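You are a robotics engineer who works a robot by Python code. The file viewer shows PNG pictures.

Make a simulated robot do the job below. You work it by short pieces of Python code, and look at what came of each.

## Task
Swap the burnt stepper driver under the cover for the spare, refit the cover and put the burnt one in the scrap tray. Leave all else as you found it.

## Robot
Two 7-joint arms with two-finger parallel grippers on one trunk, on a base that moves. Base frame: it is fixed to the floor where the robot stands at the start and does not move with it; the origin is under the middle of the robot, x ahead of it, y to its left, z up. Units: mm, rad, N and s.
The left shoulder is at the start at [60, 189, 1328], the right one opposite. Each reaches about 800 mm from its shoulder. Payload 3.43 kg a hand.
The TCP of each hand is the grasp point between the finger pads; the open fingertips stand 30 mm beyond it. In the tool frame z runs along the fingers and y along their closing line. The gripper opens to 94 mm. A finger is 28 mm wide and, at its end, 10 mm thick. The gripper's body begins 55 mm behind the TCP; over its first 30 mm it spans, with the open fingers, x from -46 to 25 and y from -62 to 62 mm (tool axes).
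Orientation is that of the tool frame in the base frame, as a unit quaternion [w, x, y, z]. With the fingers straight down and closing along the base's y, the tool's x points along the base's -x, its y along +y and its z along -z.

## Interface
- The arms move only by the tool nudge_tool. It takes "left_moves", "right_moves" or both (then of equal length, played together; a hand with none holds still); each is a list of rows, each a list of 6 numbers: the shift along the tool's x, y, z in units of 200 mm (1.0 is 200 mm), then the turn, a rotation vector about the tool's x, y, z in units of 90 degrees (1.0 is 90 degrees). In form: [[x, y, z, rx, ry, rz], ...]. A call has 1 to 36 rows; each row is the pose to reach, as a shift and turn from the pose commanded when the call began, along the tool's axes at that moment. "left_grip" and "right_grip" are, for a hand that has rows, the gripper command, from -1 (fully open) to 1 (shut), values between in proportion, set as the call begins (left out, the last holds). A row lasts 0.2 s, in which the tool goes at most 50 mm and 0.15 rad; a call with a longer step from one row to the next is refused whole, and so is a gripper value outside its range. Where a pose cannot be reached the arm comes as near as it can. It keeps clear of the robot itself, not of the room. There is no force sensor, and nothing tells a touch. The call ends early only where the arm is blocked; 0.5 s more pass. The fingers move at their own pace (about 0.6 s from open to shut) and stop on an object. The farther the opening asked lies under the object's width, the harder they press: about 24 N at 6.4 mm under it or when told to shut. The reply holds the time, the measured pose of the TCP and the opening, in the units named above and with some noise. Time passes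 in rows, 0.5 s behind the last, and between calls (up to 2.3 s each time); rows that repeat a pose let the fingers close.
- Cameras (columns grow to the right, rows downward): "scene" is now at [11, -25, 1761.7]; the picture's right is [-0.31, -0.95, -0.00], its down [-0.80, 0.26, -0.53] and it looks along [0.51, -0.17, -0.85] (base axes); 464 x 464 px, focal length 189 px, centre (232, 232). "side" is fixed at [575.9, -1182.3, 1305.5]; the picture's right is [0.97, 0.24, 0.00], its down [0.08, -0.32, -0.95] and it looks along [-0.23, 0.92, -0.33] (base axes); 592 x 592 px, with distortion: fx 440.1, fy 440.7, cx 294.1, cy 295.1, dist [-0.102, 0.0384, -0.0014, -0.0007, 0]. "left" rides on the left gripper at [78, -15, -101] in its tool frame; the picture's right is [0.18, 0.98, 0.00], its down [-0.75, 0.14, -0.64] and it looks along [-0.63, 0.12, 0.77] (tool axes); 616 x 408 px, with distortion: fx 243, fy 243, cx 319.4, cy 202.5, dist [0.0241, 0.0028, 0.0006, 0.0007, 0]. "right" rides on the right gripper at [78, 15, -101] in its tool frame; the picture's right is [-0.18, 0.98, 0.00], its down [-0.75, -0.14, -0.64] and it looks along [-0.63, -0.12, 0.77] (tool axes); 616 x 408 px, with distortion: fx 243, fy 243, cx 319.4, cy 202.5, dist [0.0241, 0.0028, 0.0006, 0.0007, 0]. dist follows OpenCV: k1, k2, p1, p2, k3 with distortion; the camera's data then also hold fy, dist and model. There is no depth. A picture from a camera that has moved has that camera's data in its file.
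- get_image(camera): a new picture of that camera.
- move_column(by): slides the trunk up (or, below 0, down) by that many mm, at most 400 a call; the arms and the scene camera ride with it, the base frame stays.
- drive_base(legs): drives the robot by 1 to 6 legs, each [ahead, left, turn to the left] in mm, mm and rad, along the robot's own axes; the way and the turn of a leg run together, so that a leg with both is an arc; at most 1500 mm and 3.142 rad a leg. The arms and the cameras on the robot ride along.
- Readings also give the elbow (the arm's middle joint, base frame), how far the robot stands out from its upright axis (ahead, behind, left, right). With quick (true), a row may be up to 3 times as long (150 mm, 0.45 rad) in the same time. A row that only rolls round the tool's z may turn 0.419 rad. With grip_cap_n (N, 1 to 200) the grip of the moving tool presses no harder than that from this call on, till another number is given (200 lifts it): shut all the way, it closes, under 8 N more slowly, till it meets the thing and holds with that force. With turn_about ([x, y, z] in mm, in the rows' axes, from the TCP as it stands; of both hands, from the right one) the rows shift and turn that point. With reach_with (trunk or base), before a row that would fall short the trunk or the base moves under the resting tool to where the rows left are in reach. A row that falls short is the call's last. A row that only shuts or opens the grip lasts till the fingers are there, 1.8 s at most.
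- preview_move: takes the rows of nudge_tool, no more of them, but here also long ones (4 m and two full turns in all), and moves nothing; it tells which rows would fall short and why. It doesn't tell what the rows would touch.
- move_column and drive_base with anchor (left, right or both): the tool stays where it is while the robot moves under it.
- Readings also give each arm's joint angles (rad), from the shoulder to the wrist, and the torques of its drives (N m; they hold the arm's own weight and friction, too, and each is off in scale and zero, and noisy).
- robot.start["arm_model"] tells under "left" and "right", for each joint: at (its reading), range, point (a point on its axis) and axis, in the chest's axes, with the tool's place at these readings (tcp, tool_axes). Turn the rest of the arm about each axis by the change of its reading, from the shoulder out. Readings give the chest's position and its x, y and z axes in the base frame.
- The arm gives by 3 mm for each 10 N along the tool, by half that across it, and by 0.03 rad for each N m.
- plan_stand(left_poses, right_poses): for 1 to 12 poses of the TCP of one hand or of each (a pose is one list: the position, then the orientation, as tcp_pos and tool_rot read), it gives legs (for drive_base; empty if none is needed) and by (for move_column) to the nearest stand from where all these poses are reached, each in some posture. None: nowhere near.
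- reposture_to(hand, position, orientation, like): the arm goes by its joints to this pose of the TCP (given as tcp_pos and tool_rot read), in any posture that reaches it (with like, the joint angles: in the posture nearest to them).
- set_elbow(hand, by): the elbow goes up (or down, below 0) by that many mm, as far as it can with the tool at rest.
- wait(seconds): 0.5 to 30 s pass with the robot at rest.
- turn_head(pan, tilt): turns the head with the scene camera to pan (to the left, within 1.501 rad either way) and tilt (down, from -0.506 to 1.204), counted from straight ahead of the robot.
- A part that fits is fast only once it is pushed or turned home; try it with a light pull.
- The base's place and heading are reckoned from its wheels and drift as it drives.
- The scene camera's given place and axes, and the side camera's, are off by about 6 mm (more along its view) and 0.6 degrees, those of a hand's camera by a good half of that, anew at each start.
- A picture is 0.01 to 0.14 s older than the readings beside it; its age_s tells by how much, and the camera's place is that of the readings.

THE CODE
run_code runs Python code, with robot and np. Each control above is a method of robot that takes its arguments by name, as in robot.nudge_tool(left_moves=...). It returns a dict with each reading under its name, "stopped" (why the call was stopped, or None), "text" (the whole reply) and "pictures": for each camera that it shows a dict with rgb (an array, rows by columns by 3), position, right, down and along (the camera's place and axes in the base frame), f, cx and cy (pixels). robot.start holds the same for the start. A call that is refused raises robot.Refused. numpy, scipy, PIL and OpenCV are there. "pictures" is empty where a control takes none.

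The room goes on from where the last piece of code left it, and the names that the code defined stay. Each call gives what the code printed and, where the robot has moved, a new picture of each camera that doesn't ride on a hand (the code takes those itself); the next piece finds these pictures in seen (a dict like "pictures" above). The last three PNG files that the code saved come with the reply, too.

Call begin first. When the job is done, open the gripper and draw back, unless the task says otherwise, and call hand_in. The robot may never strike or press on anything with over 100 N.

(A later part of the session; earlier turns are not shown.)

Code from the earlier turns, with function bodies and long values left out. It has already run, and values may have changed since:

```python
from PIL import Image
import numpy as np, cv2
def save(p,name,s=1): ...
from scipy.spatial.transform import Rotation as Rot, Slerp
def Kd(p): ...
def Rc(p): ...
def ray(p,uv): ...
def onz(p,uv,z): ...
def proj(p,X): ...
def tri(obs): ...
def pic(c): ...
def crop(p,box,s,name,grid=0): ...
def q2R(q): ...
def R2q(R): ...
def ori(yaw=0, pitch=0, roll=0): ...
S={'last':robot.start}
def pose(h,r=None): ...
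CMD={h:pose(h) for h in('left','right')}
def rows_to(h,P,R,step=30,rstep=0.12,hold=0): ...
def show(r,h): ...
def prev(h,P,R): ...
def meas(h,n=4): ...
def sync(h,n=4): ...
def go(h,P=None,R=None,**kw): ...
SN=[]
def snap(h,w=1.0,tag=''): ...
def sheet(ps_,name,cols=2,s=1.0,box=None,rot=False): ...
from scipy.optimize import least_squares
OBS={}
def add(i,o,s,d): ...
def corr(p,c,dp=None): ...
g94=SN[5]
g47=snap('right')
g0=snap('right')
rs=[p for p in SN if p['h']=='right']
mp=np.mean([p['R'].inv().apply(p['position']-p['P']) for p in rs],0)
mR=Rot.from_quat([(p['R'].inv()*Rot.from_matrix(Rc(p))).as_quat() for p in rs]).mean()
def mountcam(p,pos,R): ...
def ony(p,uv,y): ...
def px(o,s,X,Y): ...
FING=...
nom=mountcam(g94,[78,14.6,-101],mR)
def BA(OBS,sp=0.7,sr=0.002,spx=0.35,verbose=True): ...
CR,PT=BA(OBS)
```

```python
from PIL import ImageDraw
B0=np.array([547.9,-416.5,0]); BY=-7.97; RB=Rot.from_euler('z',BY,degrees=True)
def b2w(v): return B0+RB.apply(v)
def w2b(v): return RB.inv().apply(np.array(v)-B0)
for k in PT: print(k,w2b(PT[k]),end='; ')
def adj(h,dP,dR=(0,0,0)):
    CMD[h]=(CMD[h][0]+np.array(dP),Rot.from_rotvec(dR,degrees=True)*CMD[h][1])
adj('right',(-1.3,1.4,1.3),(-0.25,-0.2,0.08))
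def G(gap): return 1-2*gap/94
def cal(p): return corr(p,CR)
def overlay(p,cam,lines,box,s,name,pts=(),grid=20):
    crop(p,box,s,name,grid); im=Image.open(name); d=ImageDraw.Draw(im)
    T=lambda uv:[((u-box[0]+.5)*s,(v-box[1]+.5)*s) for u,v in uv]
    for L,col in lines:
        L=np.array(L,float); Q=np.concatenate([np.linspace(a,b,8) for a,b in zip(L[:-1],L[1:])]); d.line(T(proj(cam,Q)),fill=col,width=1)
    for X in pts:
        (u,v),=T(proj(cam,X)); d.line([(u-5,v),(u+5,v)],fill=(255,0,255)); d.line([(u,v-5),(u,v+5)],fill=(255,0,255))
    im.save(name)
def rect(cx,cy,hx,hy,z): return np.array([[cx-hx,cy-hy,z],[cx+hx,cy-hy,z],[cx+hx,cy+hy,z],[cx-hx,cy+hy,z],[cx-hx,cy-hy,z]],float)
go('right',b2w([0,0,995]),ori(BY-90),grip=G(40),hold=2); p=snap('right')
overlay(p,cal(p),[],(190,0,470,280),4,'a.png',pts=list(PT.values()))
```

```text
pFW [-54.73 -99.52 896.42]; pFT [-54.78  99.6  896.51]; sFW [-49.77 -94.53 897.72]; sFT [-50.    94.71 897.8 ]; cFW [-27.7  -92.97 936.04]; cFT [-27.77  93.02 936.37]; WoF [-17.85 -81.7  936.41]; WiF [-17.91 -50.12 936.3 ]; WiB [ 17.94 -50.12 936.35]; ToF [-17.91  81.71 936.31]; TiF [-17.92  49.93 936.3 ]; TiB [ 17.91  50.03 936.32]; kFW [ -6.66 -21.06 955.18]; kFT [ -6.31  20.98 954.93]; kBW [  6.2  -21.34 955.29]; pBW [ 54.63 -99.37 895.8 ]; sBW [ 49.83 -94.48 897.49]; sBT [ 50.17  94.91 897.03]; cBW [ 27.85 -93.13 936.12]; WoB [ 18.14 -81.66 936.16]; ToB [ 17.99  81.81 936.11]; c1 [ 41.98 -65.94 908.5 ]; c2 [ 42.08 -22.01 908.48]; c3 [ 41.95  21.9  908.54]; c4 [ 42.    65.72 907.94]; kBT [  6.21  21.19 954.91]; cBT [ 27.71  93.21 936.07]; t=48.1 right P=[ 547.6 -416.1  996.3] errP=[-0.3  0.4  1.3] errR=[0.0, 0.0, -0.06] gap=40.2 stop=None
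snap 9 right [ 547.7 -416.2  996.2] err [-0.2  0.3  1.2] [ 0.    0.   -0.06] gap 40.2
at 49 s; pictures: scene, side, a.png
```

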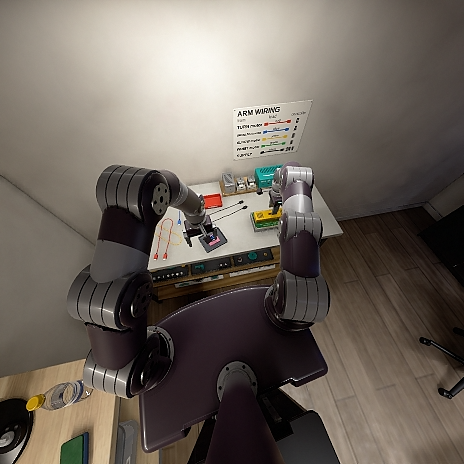

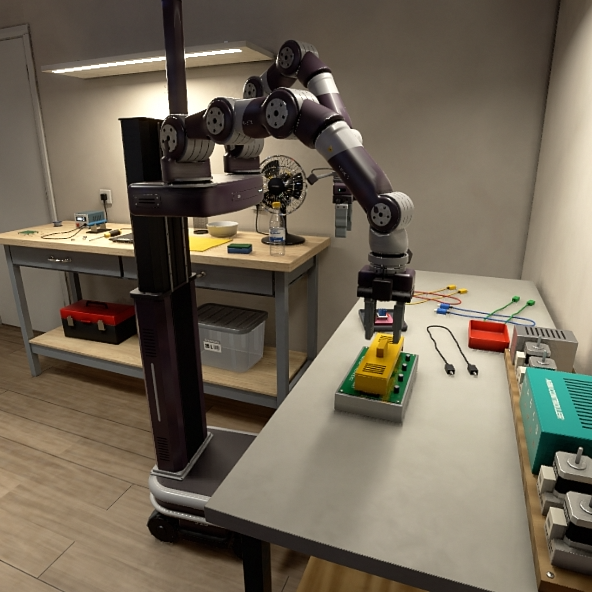

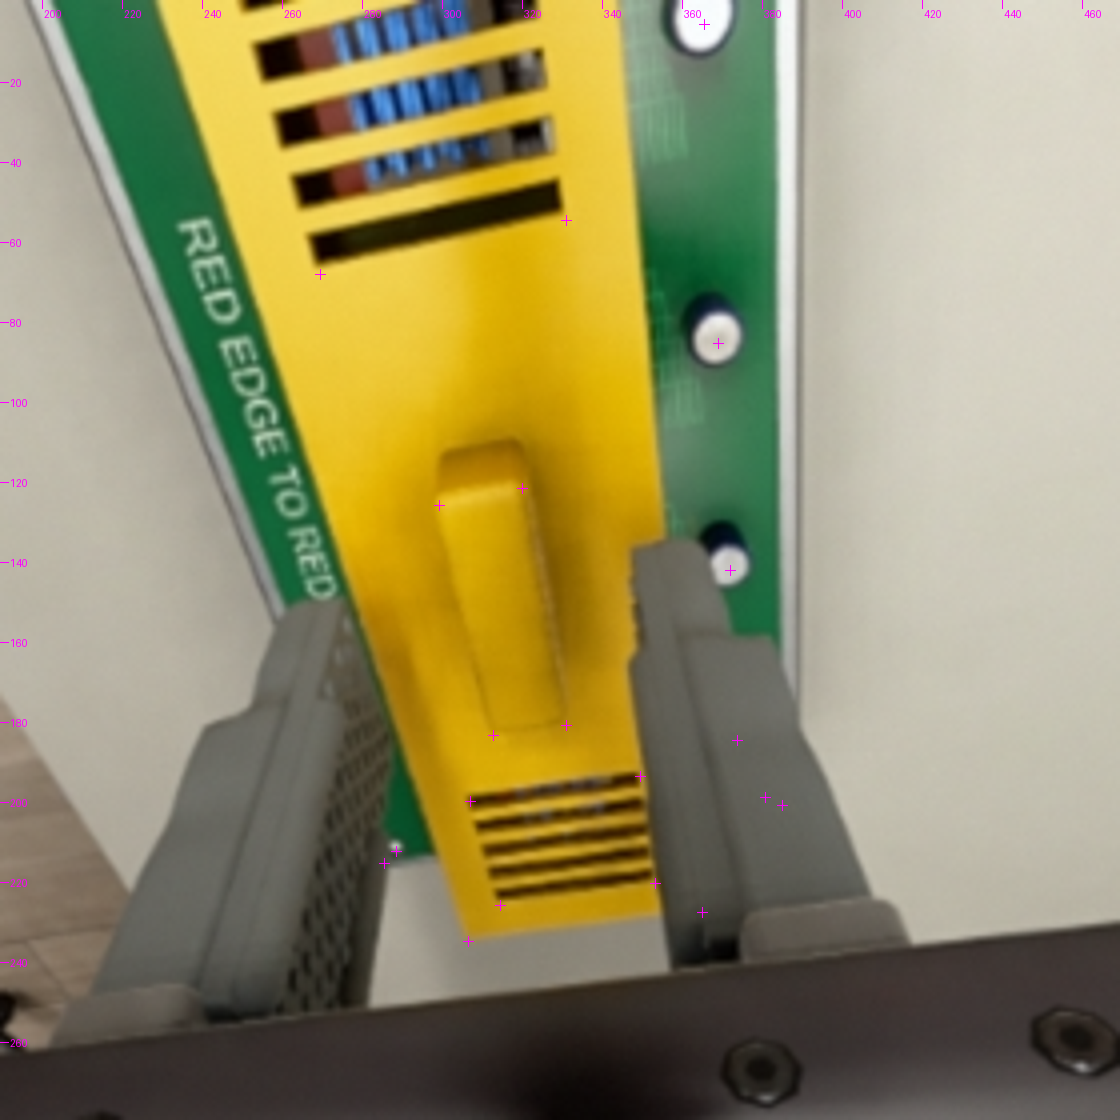

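```python
go('right',b2w([0,0,968]),step=10,hold=1); pA=snap('right')
go('right',grip=1,hold=4); pB=snap('right',tag='cover gripped')
print(S['last']['right_joint torques'])
sheet([pA,pB],'a.png',2,2.6,box=(190,0,470,280))
```

```text
t=50.0 right P=[ 547.3 -416.1  967.9] errP=[-0.6  0.4 -0.1] errR=[-0.08, 0.09, -0.06] gap=40.2 stop=None
snap 10 right [ 547.3 -416.1  968.1] err [-0.6  0.4  0.1] [ 0.    0.   -0.06] gap 40.2
t=52.6 right P=[ 548.1 -415.   968.1] errP=[0.2 1.5 0.1] errR=[0.09, 0.08, -0.06] gap=13.1 stop=None
snap 11 right [ 548.1 -415.   968.1] err [0.2 1.5 0.1] [ 0.09  0.08 -0.06] gap 13.1
[2.19, -15.79, -10.72, -5.01, -0.58, 0.27, 0.02]
at 54 s; pictures: scene, side, a.png
```

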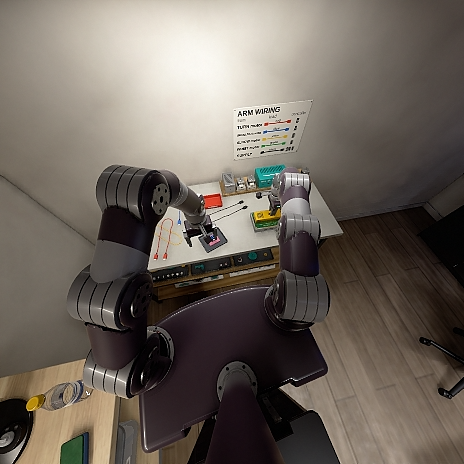

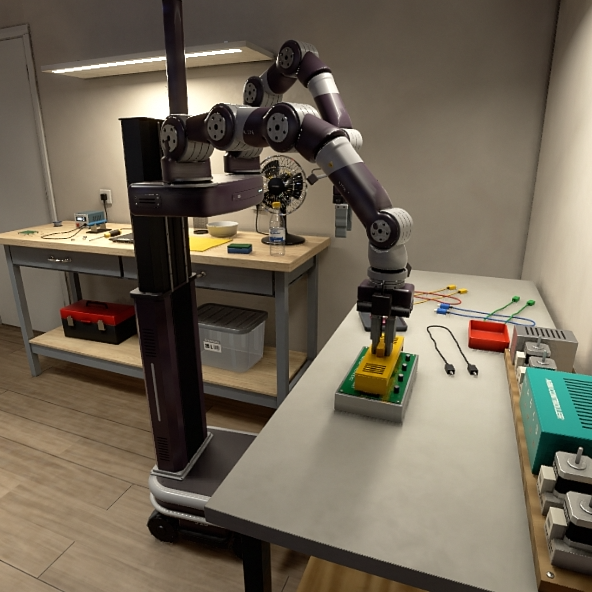

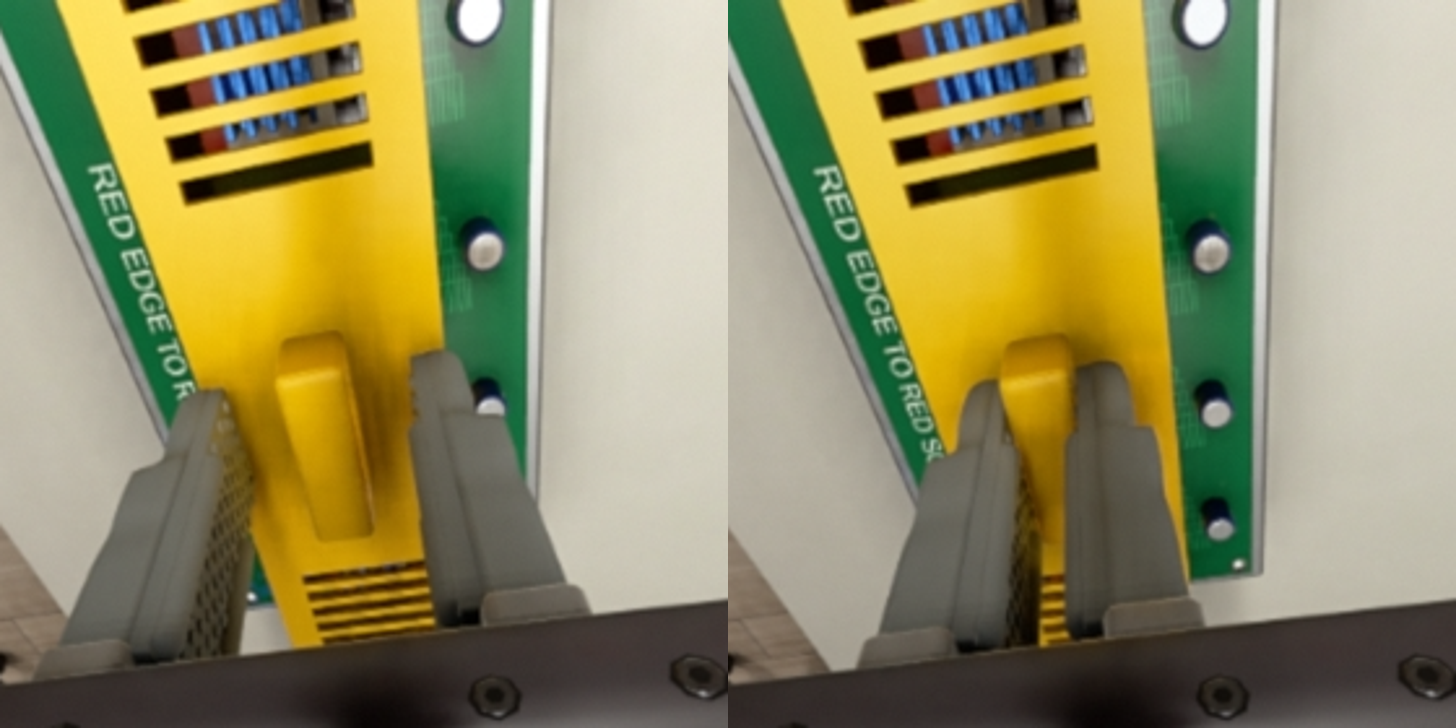

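```python
AM=robot.start['arm_model']
def jac(h,r):
    m=AM[h]; q=np.array(r[h+'_joint angles'])-np.array(m['at']); R=np.eye(3); t=np.zeros(3); ax=[];pt=[]
    for i in range(7):
        a=R@np.array(m['axis'][i]); p=R@np.array(m['point'][i])+t; ax.append(a);pt.append(p)
        Ri=Rot.from_rotvec(a/np.linalg.norm(a)*q[i]).as_matrix(); R=Ri@R; t=Ri@(t-p)+p
    tcp=R@np.array(m['tcp'])+t
    J=np.array([np.r_[np.cross(a,(tcp-p)/1000),a] for a,p in zip(ax,pt)]).T
    return J,tcp
def tq(h,r=None): return np.array((r or S['last'])[h+'_joint torques'])
def force(h,t0,r=None):
    r=r or S['last']; J,_=jac(h,r); d=tq(h,r)-t0; W=np.array([1,1,1,1.5,4,4,4.])
    return np.linalg.lstsq((J[:3].T)*W[:,None],d*W,rcond=None)[0]
t0=tq('right'); print(jac('right',S['last'])[0].round(3))
L=[]
for z in (971,975,980):
    go('right',b2w([0,0,z]),step=2,quiet=True); L.append(snap('right',0.5)); print(tq('right'),force('right',t0))
sheet([pB]+L,'a.png',2,2.2,box=(170,0,470,280))
```

```text
[[-0.23 -0.33 -0.34 -0.34  0.06 -0.19  0.  ]
 [-0.48  0.15  0.16  0.16  0.13  0.09  0.  ]
 [ 0.   -0.54 -0.38 -0.21  0.   -0.    0.  ]
 [ 0.    0.42  0.42  0.42  0.64  0.42  0.  ]
 [-0.    0.91  0.91  0.91 -0.3   0.91 -0.  ]
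 [-1.   -0.   -0.   -0.   -0.71  0.   -1.  ]]
snap 12 right [ 547.4 -416.2  971.4] err [-0.5  0.3  0.4] [ 0.06 -0.25 -0.22] gap 13.1
[  1.13 -15.91 -10.33  -4.79  -0.27   0.09   0.01] [ 1.46  1.61 -0.98]
snap 13 right [ 547.2 -417.2  974.8] err [-0.7 -0.7 -0.2] [ 0.    0.   -0.06] gap 13.1
[  0.37 -15.68 -10.79  -5.27  -0.12   0.08   0.  ] [ 2.27  2.56 -0.76]
snap 14 right [ 548.7 -415.7  980.3] err [0.8 0.8 0.3] [ 0.    0.   -0.06] gap 13.1
[  0.34 -15.74 -10.81  -5.27  -0.13   0.07   0.02] [ 2.29  2.54 -0.7 ]
at 58 s; pictures: scene, side, a.png
```

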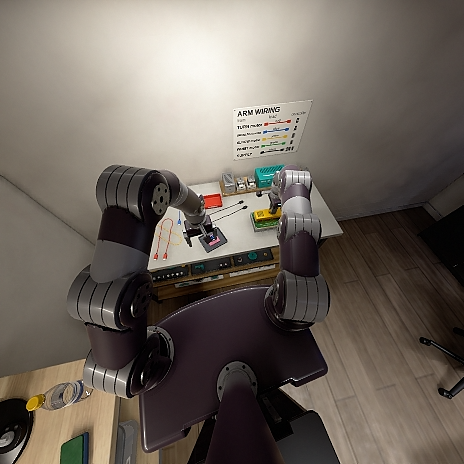

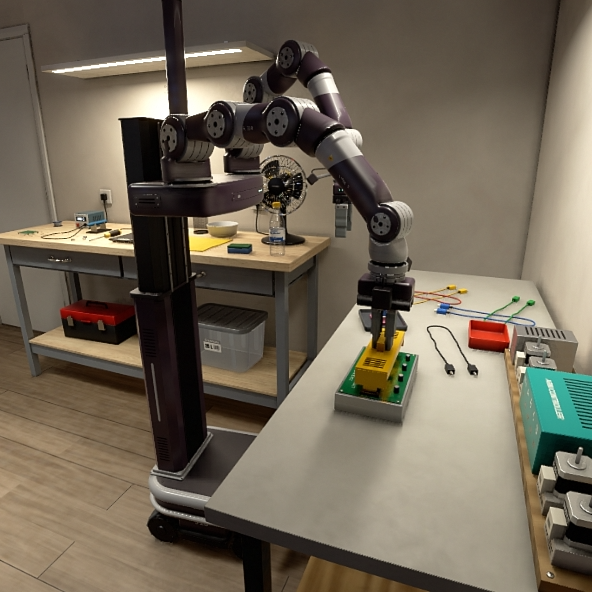

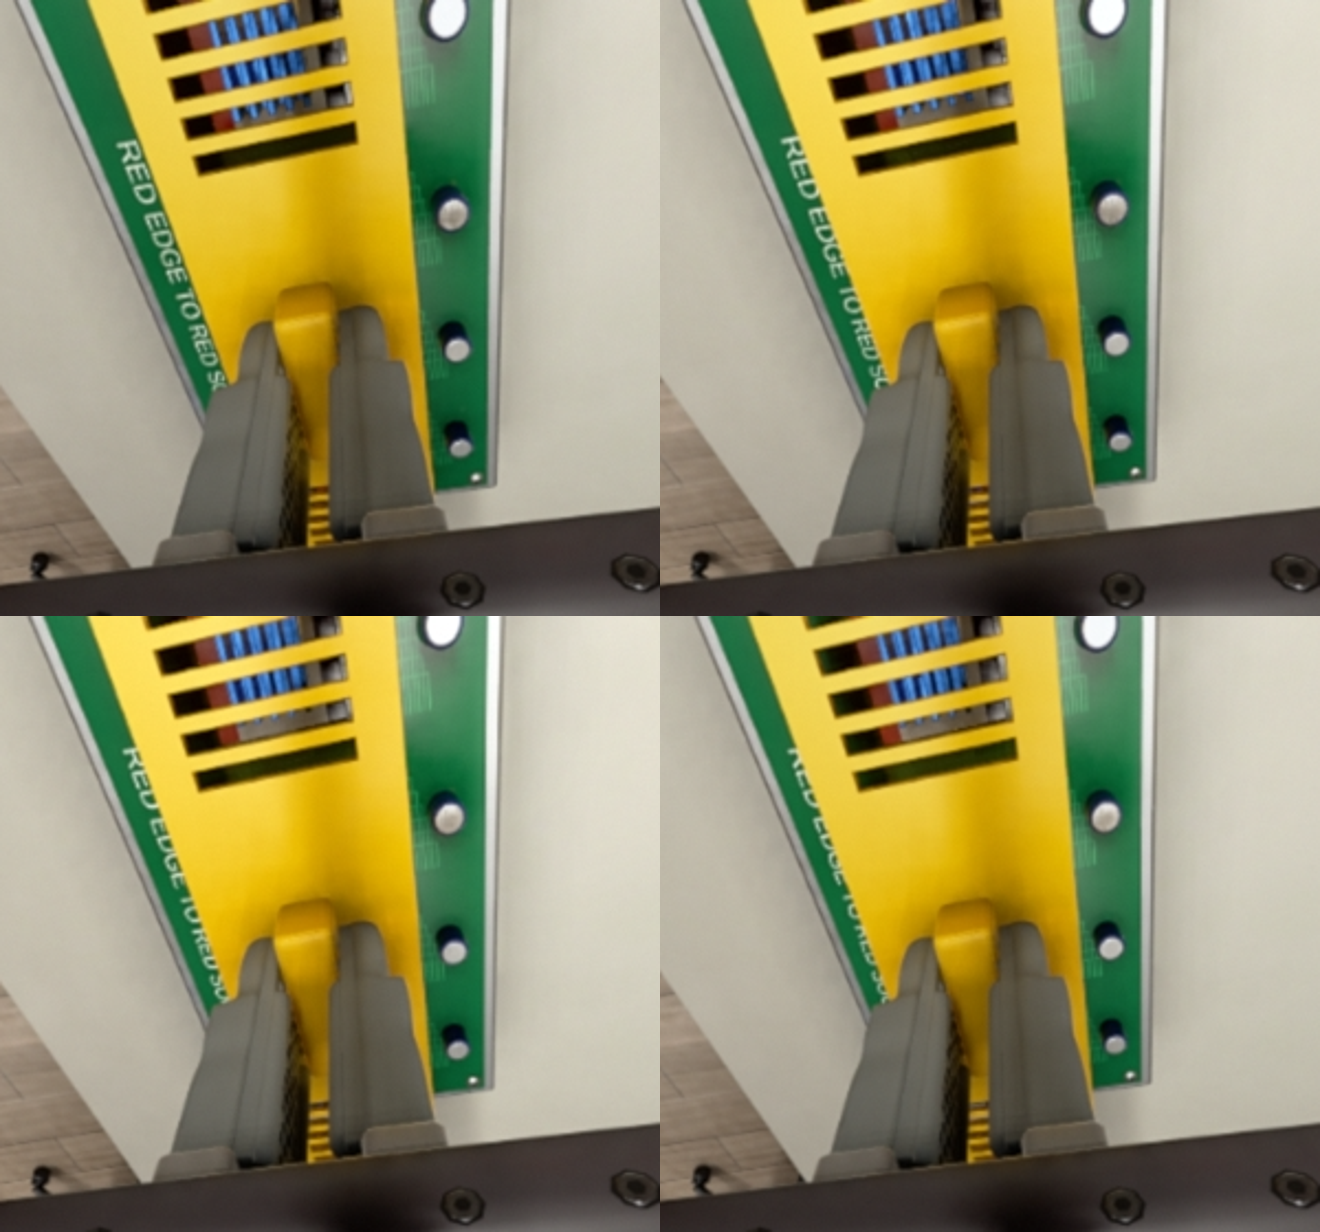

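```python
COV_REF=[pB]+L
go('right',b2w([0,0,1000]),step=8,quiet=True); COV_REF.append(snap('right',0.5))
go('right',b2w([0,0,1040]),step=15,quiet=True); p=snap('right',0.5)
pd=pic('side'); crop(pd,(320,260,440,430),7,'a.png',20)
ps=pic('scene'); crop(ps,(230,170,330,250),10,'b.png',20)
print(onz(pd,(300,470),866),onz(pd,(205,508),866))
```

```text
snap 15 right [ 548.4 -416.9  999.3] err [ 0.5 -0.4 -0.7] [ 0.    0.   -0.06] gap 13.1
snap 16 right [ 547.8 -416.4 1040. ] err [-0.1  0.1 -0. ] [ 0.    0.   -0.06] gap 13.1
[ 460.55 -689.68  866.  ] [ 358.66 -790.5   866.  ]
at 61 s; pictures: scene, side, a.png, b.png
```

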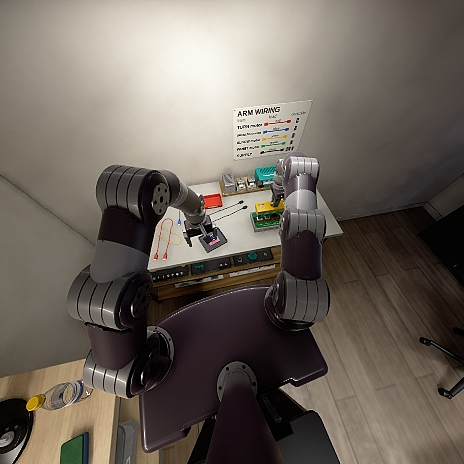

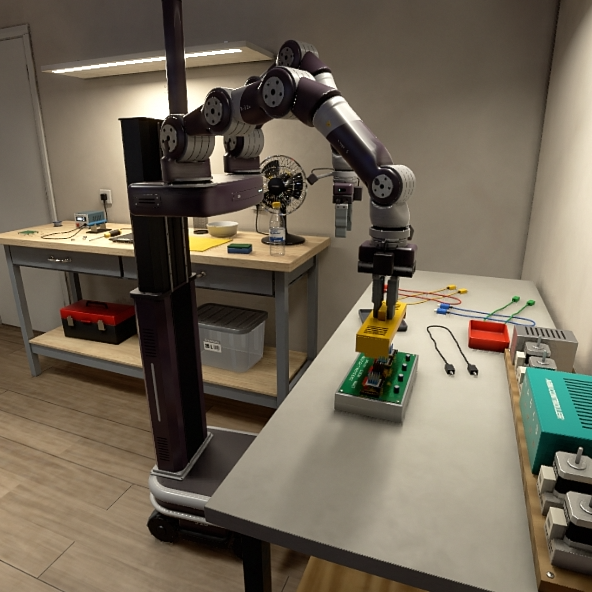

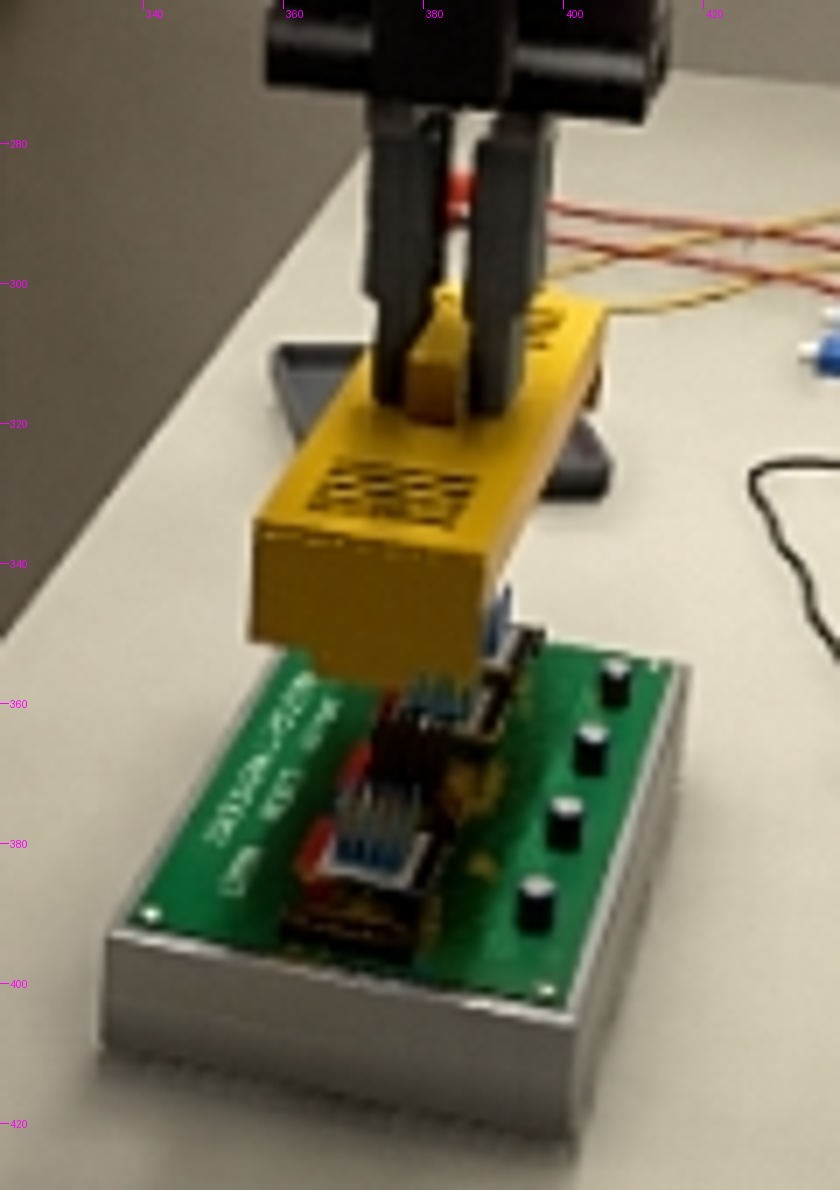

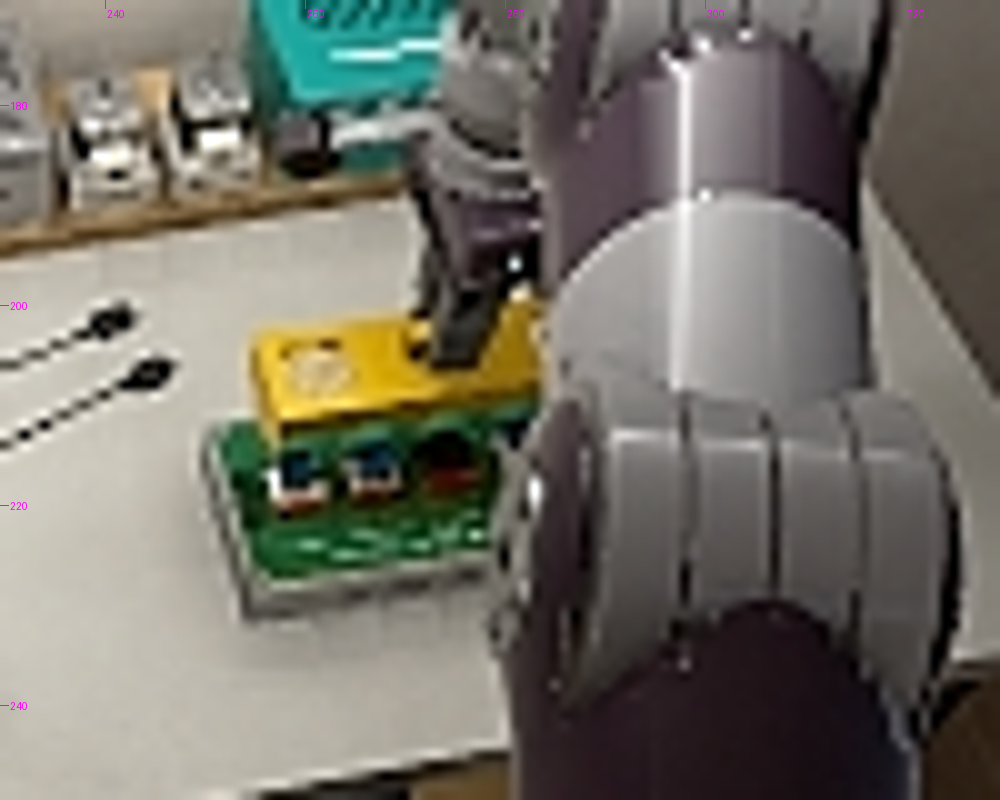

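```python
c0=corr(SN[0],CR,SN[0]['dp']); c1=corr(SN[1],CR,SN[1]['dp'])
print(tri([(c0,px((200,100),5,1320,68)),(c1,px((170,10),4.5,1212,55))]))
print(w2b(tri([(c0,px((200,100),5,1414,208)),(c1,px((170,10),4.5,1299,76))])[0]))
c3=corr(SN[3],CR,SN[3]['dp']); c4=corr(SN[4],CR,SN[4]['dp'])
print('plug',tri([(c3,px((200,0),5,210,1108)),(c4,((1387-770)/1.25,(1173-1020)/1.25))]),tri([(c3,px((200,0),5,210,1108)),(c4,((1336-770)/1.25-0,(1160-1020)/1.25))]))
CP=b2w([10,-215,0]); print(CP)
prev('right',CP+[0,0,1040],ori(BY)); prev('right',CP+[0,0,930],ori(BY))
```

```text
(array([ 502.8 , -306.78,  862.33]), [0.1, 0.1])
[-59.16 104.05 894.38]
plug (array([ 693.4 , -337.59,  873.85]), [7.4, 7.4]) (array([ 669.62, -348.47,  876.85]), [10.2, 10.2])
[ 527.99 -630.81    0.  ]
right hand would fall short: row 2, 3, 4, 5, 6 (row 2: joint 6 at its end (1 is at the shoulder); short by 6.0 mm and 0.035 rad; no clear posture reaches the last pose from here; it does with the base 71.0 mm ahead and -71.0 to the left; it does with the tool turned by [-0.419, -0.314, 0.0] rad about the base axes; with reach_with the robot looks for a place from which the rows are in reach)
right hand would fall short: row 3, 4, 5, 6 (row 3: joint 6 at its end (1 is at the shoulder); short by 41.0 mm and 0.279 rad; no clear posture reaches the last pose from here; it does with the base 71.0 mm ahead and -71.0 to the left and the trunk moved by -150.0; with reach_with the robot looks for a place from which the rows are in reach)
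at 61 s; pictures: scene, side
```

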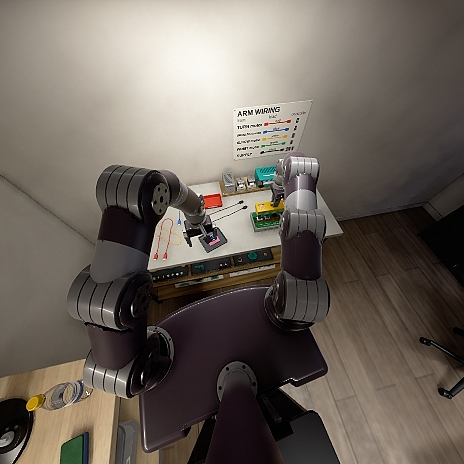

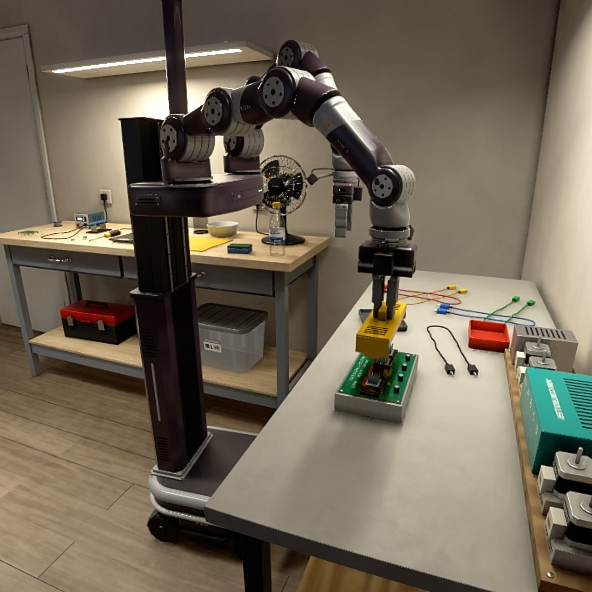

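```python
for uv in [(428,328),(436,345),(449,368),(473,370)]: print(onz(pd,uv,862))
for uv in [(365,329),(406,329)]: print('tray',onz(pd,uv,862))
CP=b2w([-35,180,0]); print(CP)
go('right',b2w([-10,100,1050]),ori(BY-45),quiet=True)
go('right',CP+[0,0,1000],ori(BY),quiet=True); p=snap('right',0.5); save(p,'a.png',2)
```

```text
[ 657.62 -100.43  862.  ]
[ 672.68 -200.82  862.  ]
[ 694.17 -311.75  862.  ]
[ 743.56 -309.73  862.  ]
tray [ 500.06 -144.94  862.  ]
tray [ 602.13 -120.28  862.  ]
[ 538.2  -233.39    0.  ]
snap 17 right [ 539.5 -232.5 1000.2] err [1.3  0.89 0.2 ] [-0.02 -0.23 -0.29] gap 13.1
at 65 s; pictures: scene, side, a.png
```

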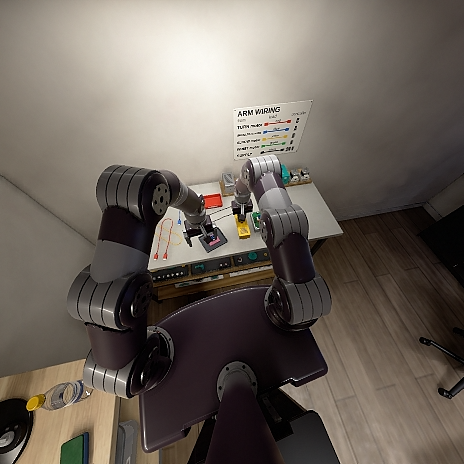

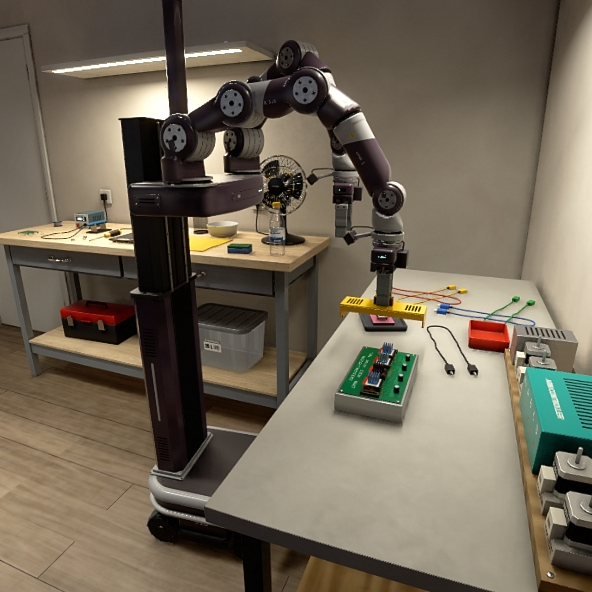

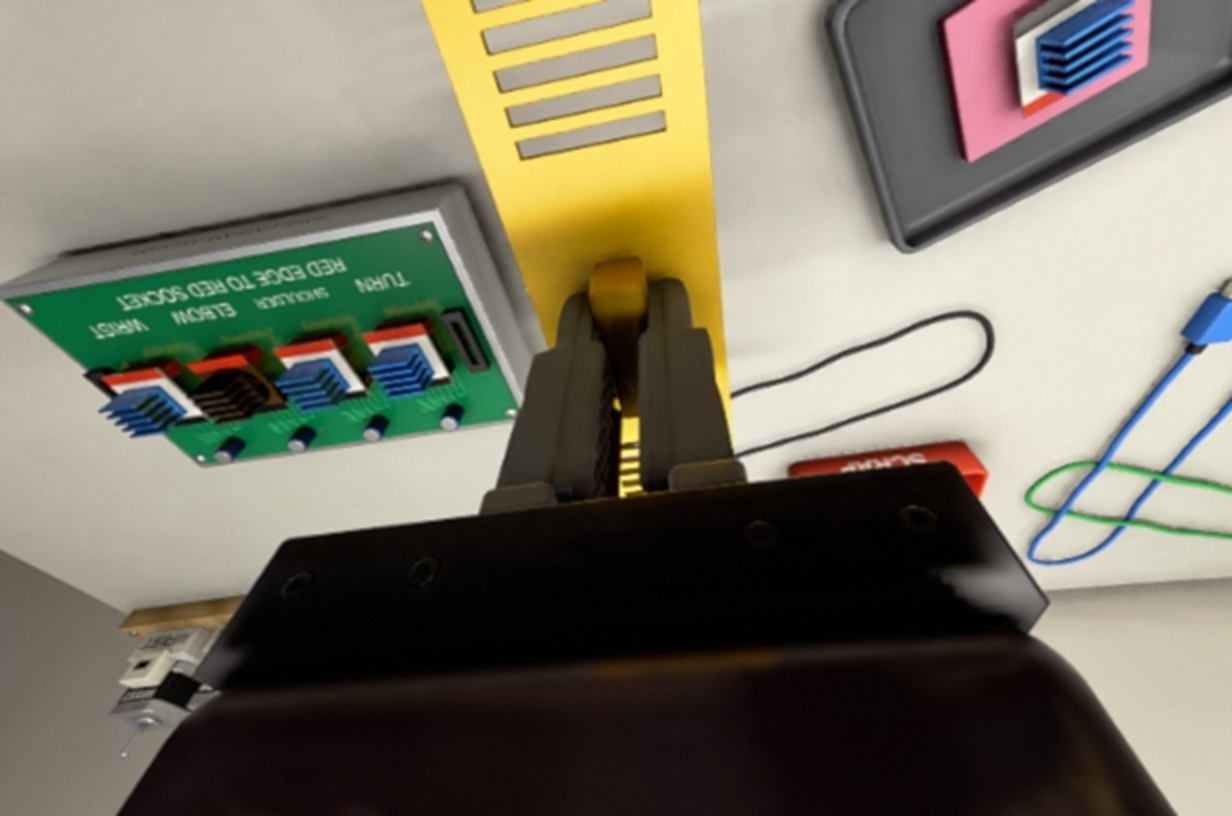

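```python
def touch(h,dz,n,lim,t0=None,direction=np.array([0,0,-1.]),w=0):
    # steps along direction until the opposing force passes lim
    if t0 is None:
        r=go(h,CMD[h][0]+direction*dz,quiet=True); t0=tq(h)
    for i in range(n):
        r=go(h,CMD[h][0]+direction*dz,quiet=True)
        if w: r=robot.wait(seconds=w); S['last']=r
        F=force(h,t0); print('cmd',CMD[h][0],'meas',pose(h)[0],'F',F,'gap',r[h+'_finger_gap'])
        if -F@direction>lim: break
    return t0
go('right',CP+[0,0,945],step=15,quiet=True)
t0=touch('right',1.5,12,2.5)
p=snap('right',0.5); save(p,'a.png',1.5)
```

```text
cmd [ 538.2  -233.39  942.  ] meas [ 538.6 -233.3  942.1] F [ 0.18  0.07 -0.01] gap 13.1
cmd [ 538.2  -233.39  940.5 ] meas [ 538.7 -233.5  941.4] F [-0.08 -0.65  0.16] gap 13.1
cmd [ 538.2  -233.39  939.  ] meas [ 539.6 -233.9  937.6] F [0.05 0.07 0.14] gap 13.1
cmd [ 538.2  -233.39  937.5 ] meas [ 539.8 -233.4  936.3] F [-0.09  0.12  0.31] gap 13.1
cmd [ 538.2  -233.39  936.  ] meas [ 537.9 -233.   936.7] F [ 0.04 -0.22  0.17] gap 13.1
cmd [ 538.2  -233.39  934.5 ] meas [ 538.9 -234.6  934.7] F [-0.1  -0.17  0.17] gap 13.1
cmd [ 538.2  -233.39  933.  ] meas [ 539.8 -232.9  932.7] F [-0.14  0.19  0.18] gap 13.1
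cmd [ 538.2  -233.39  931.5 ] meas [ 538.8 -233.7  931.7] F [-0.07 -0.32  0.31] gap 13.1
cmd [ 538.2  -233.39  930.  ] meas [ 538.5 -235.1  930.4] F [ 0.5  -0.1  -0.69] gap 13.1
cmd [ 538.2  -233.39  928.5 ] meas [ 538.8 -234.8  930.2] F [ 0.26  1.19 -2.08] gap 13.1
cmd [ 538.2  -233.39  927.  ] meas [ 538.8 -234.7  930.2] F [ 1.37  2.38 -5.43] gap 13.1
cmd [ 538.2  -233.39  925.5 ] meas [ 538.8 -234.7  930.2] F [ 2.17  0.23 -9.49] gap 13.1
snap 18 right [ 538.8 -234.7  930.2] err [ 0.6  -1.31  4.7 ] [ 0.    0.   -0.18] gap 13.1
at 73 s; pictures: scene, side, a.png
```

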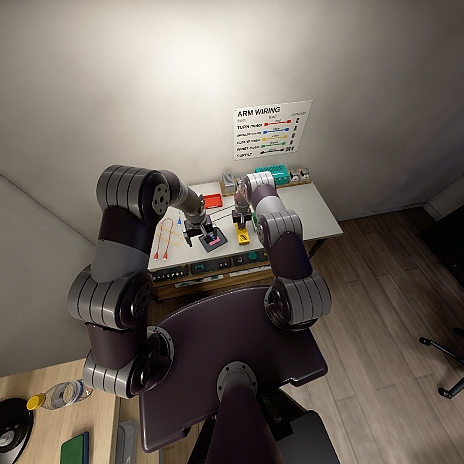

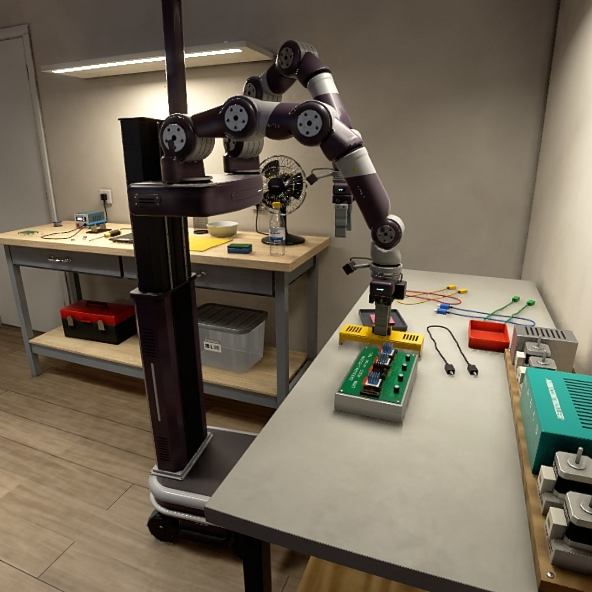

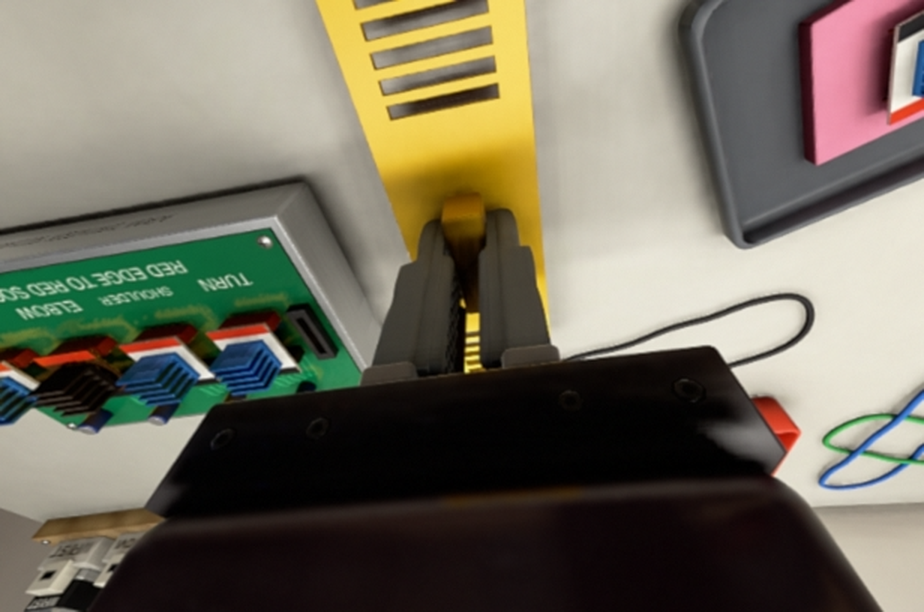

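```python
def touch(h,dz,n,lim,t0=None,direction=np.array([0,0,-1.]),w=0):
    if t0 is None:
        r=go(h,CMD[h][0]+direction*dz,quiet=True); t0=tq(h)
    for i in range(n):
        r=go(h,CMD[h][0]+direction*dz,quiet=True)
        if w: r=robot.wait(seconds=w); S['last']=r
        F=force(h,t0); print('cmd',CMD[h][0],'meas',pose(h)[0],'F',F,'gap',r[h+'_finger_gap'])
        if np.linalg.norm(F)>lim: break
    return t0
go('right',CP+[0,0,929.5],quiet=True)
go('right',grip=G(40),hold=3); COVPARK=snap('right',0.5)
go('right',CP+[0,0,1000],step=15,quiet=True)
go('right',b2w([-15,-22,1000]),grip=-1,quiet=True); V0=len(SN); snap('right',.5)
go('right',b2w([-35,-22,975]),quiet=True); snap('right',.5)
crop(SN[V0],(160,20,480,240),4.5,'a.png',20);crop(SN[V0+1],(160,50,480,270),4.5,'b.png',20)
```

```text
t=74.6 right P=[ 539.3 -232.3  929.1] errP=[ 1.1   1.09 -0.4 ] errR=[0.0, 0.0, -0.18] gap=40.2 stop=None
snap 19 right [ 539.3 -232.3  929.1] err [ 1.1   1.09 -0.4 ] [ 0.    0.   -0.18] gap 40.2
snap 20 right [ 531.8 -436.  1000.7] err [1.81 0.21 0.7 ] [ 0.13  0.22 -0.18] gap 93.7
snap 21 right [ 510.6 -434.5  975.3] err [ 0.41 -1.07  0.3 ] [ 0.13  0.22 -0.18] gap 93.7
at 81 s; pictures: scene, side, a.png, b.png
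```

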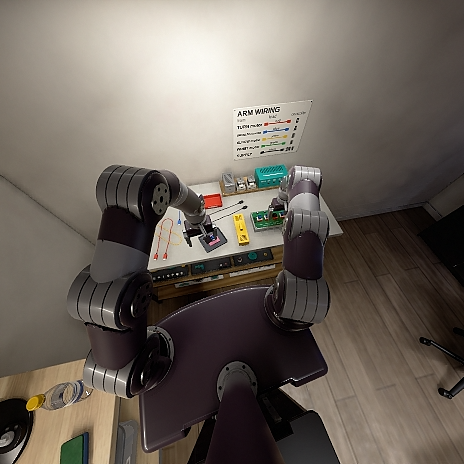

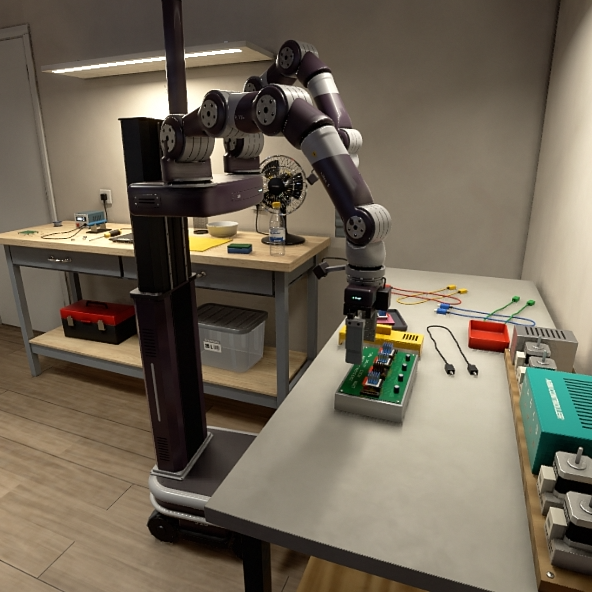

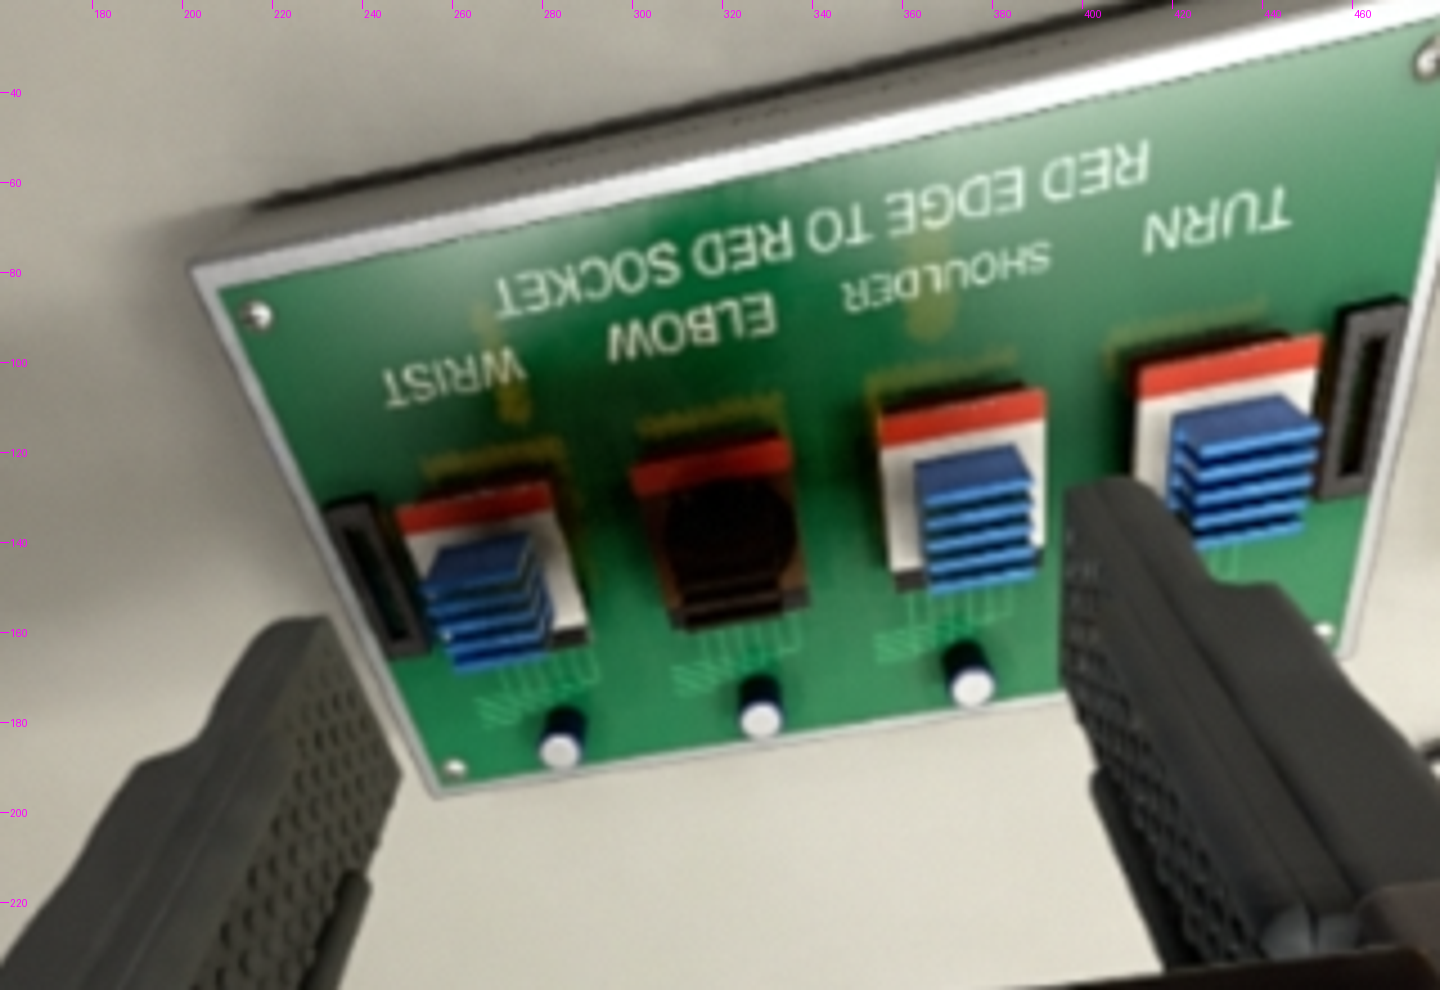

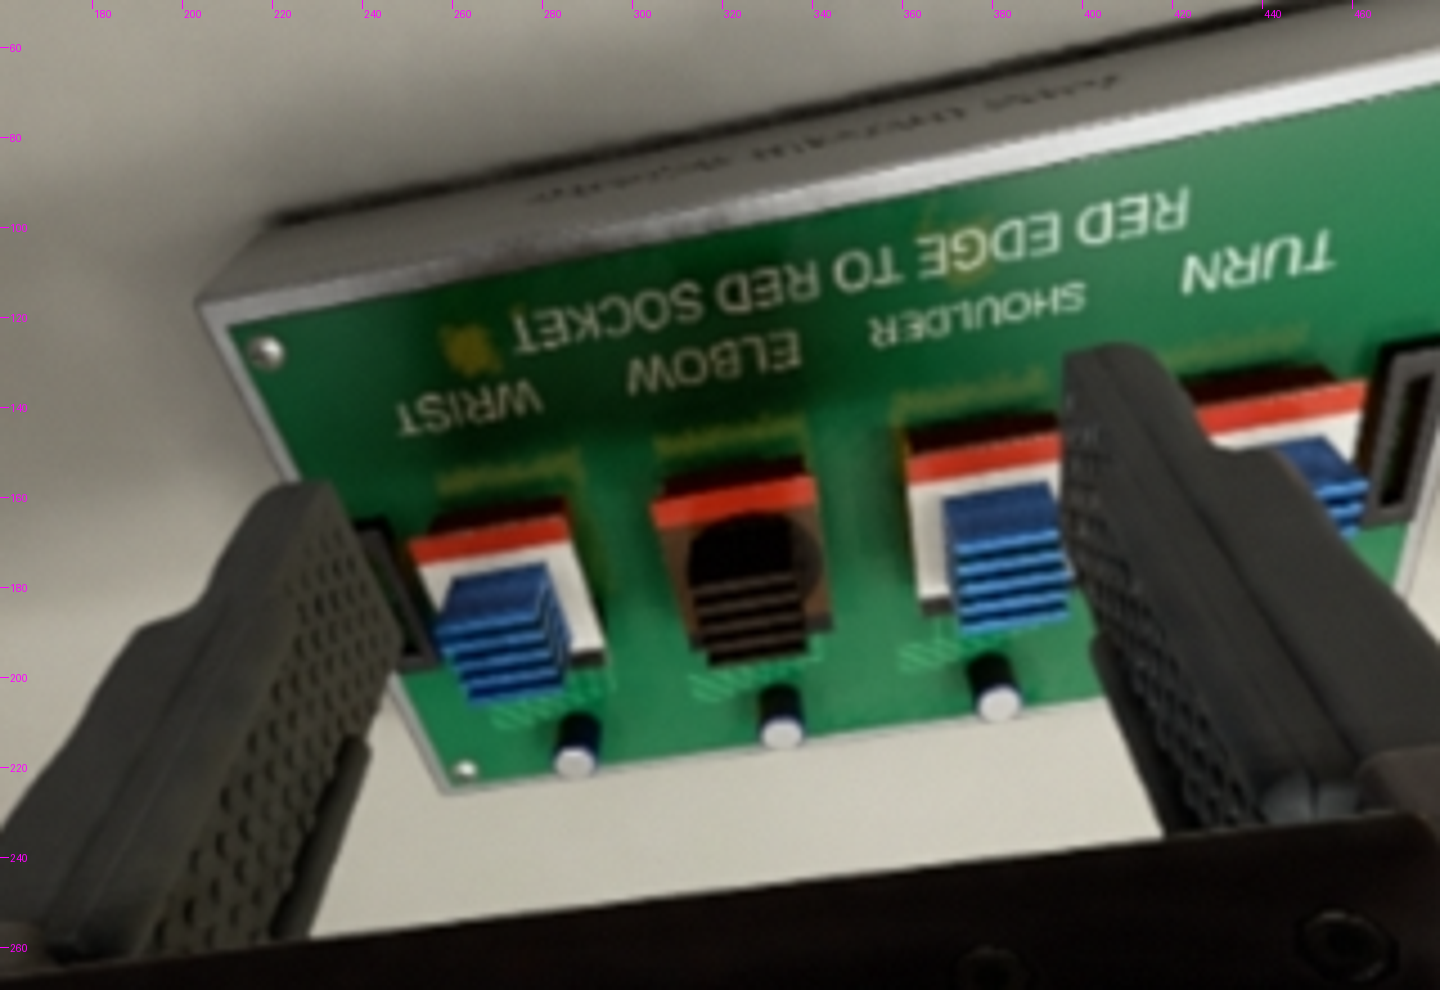

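```python
go('right',b2w([-20,-22,985]),quiet=True)
go('right',b2w([-15,-40,985]),ori(BY+45),quiet=True); snap('right',.5)
go('right',b2w([0,-40,985]),ori(BY+90),quiet=True); snap('right',.5)
go('right',b2w([-15,-5,985]),ori(BY-45),quiet=True); snap('right',.5)
go('right',b2w([0,-5,985]),ori(BY-90),quiet=True); snap('right',.5)
crop(SN[22],(180,0,480,260),4.5,'a.png',20);crop(SN[23],(200,0,420,260),5,'b.png',20);crop(SN[25],(200,0,420,260),5,'c.png',20)
```

```text
snap 22 right [ 528.7 -453.2  985.7] err [1.2  0.83 0.7 ] [ 0.07 -0.22 -0.2 ] gap 93.7
snap 23 right [ 543.7 -457.5  984. ] err [ 1.35 -1.39 -1.  ] [-0.09 -0.08 -0.06] gap 93.7
snap 24 right [ 533.6 -417.7  983.9] err [ 1.25  1.67 -1.1 ] [ 0.    0.   -0.16] gap 93.7
snap 25 right [ 546.9 -422.9  984.8] err [-0.31 -1.45 -0.2 ] [ 0.16 -0.01  0.1 ] gap 93.7
at 93 s; pictures: scene, side, a.png, b.png, c.png
```

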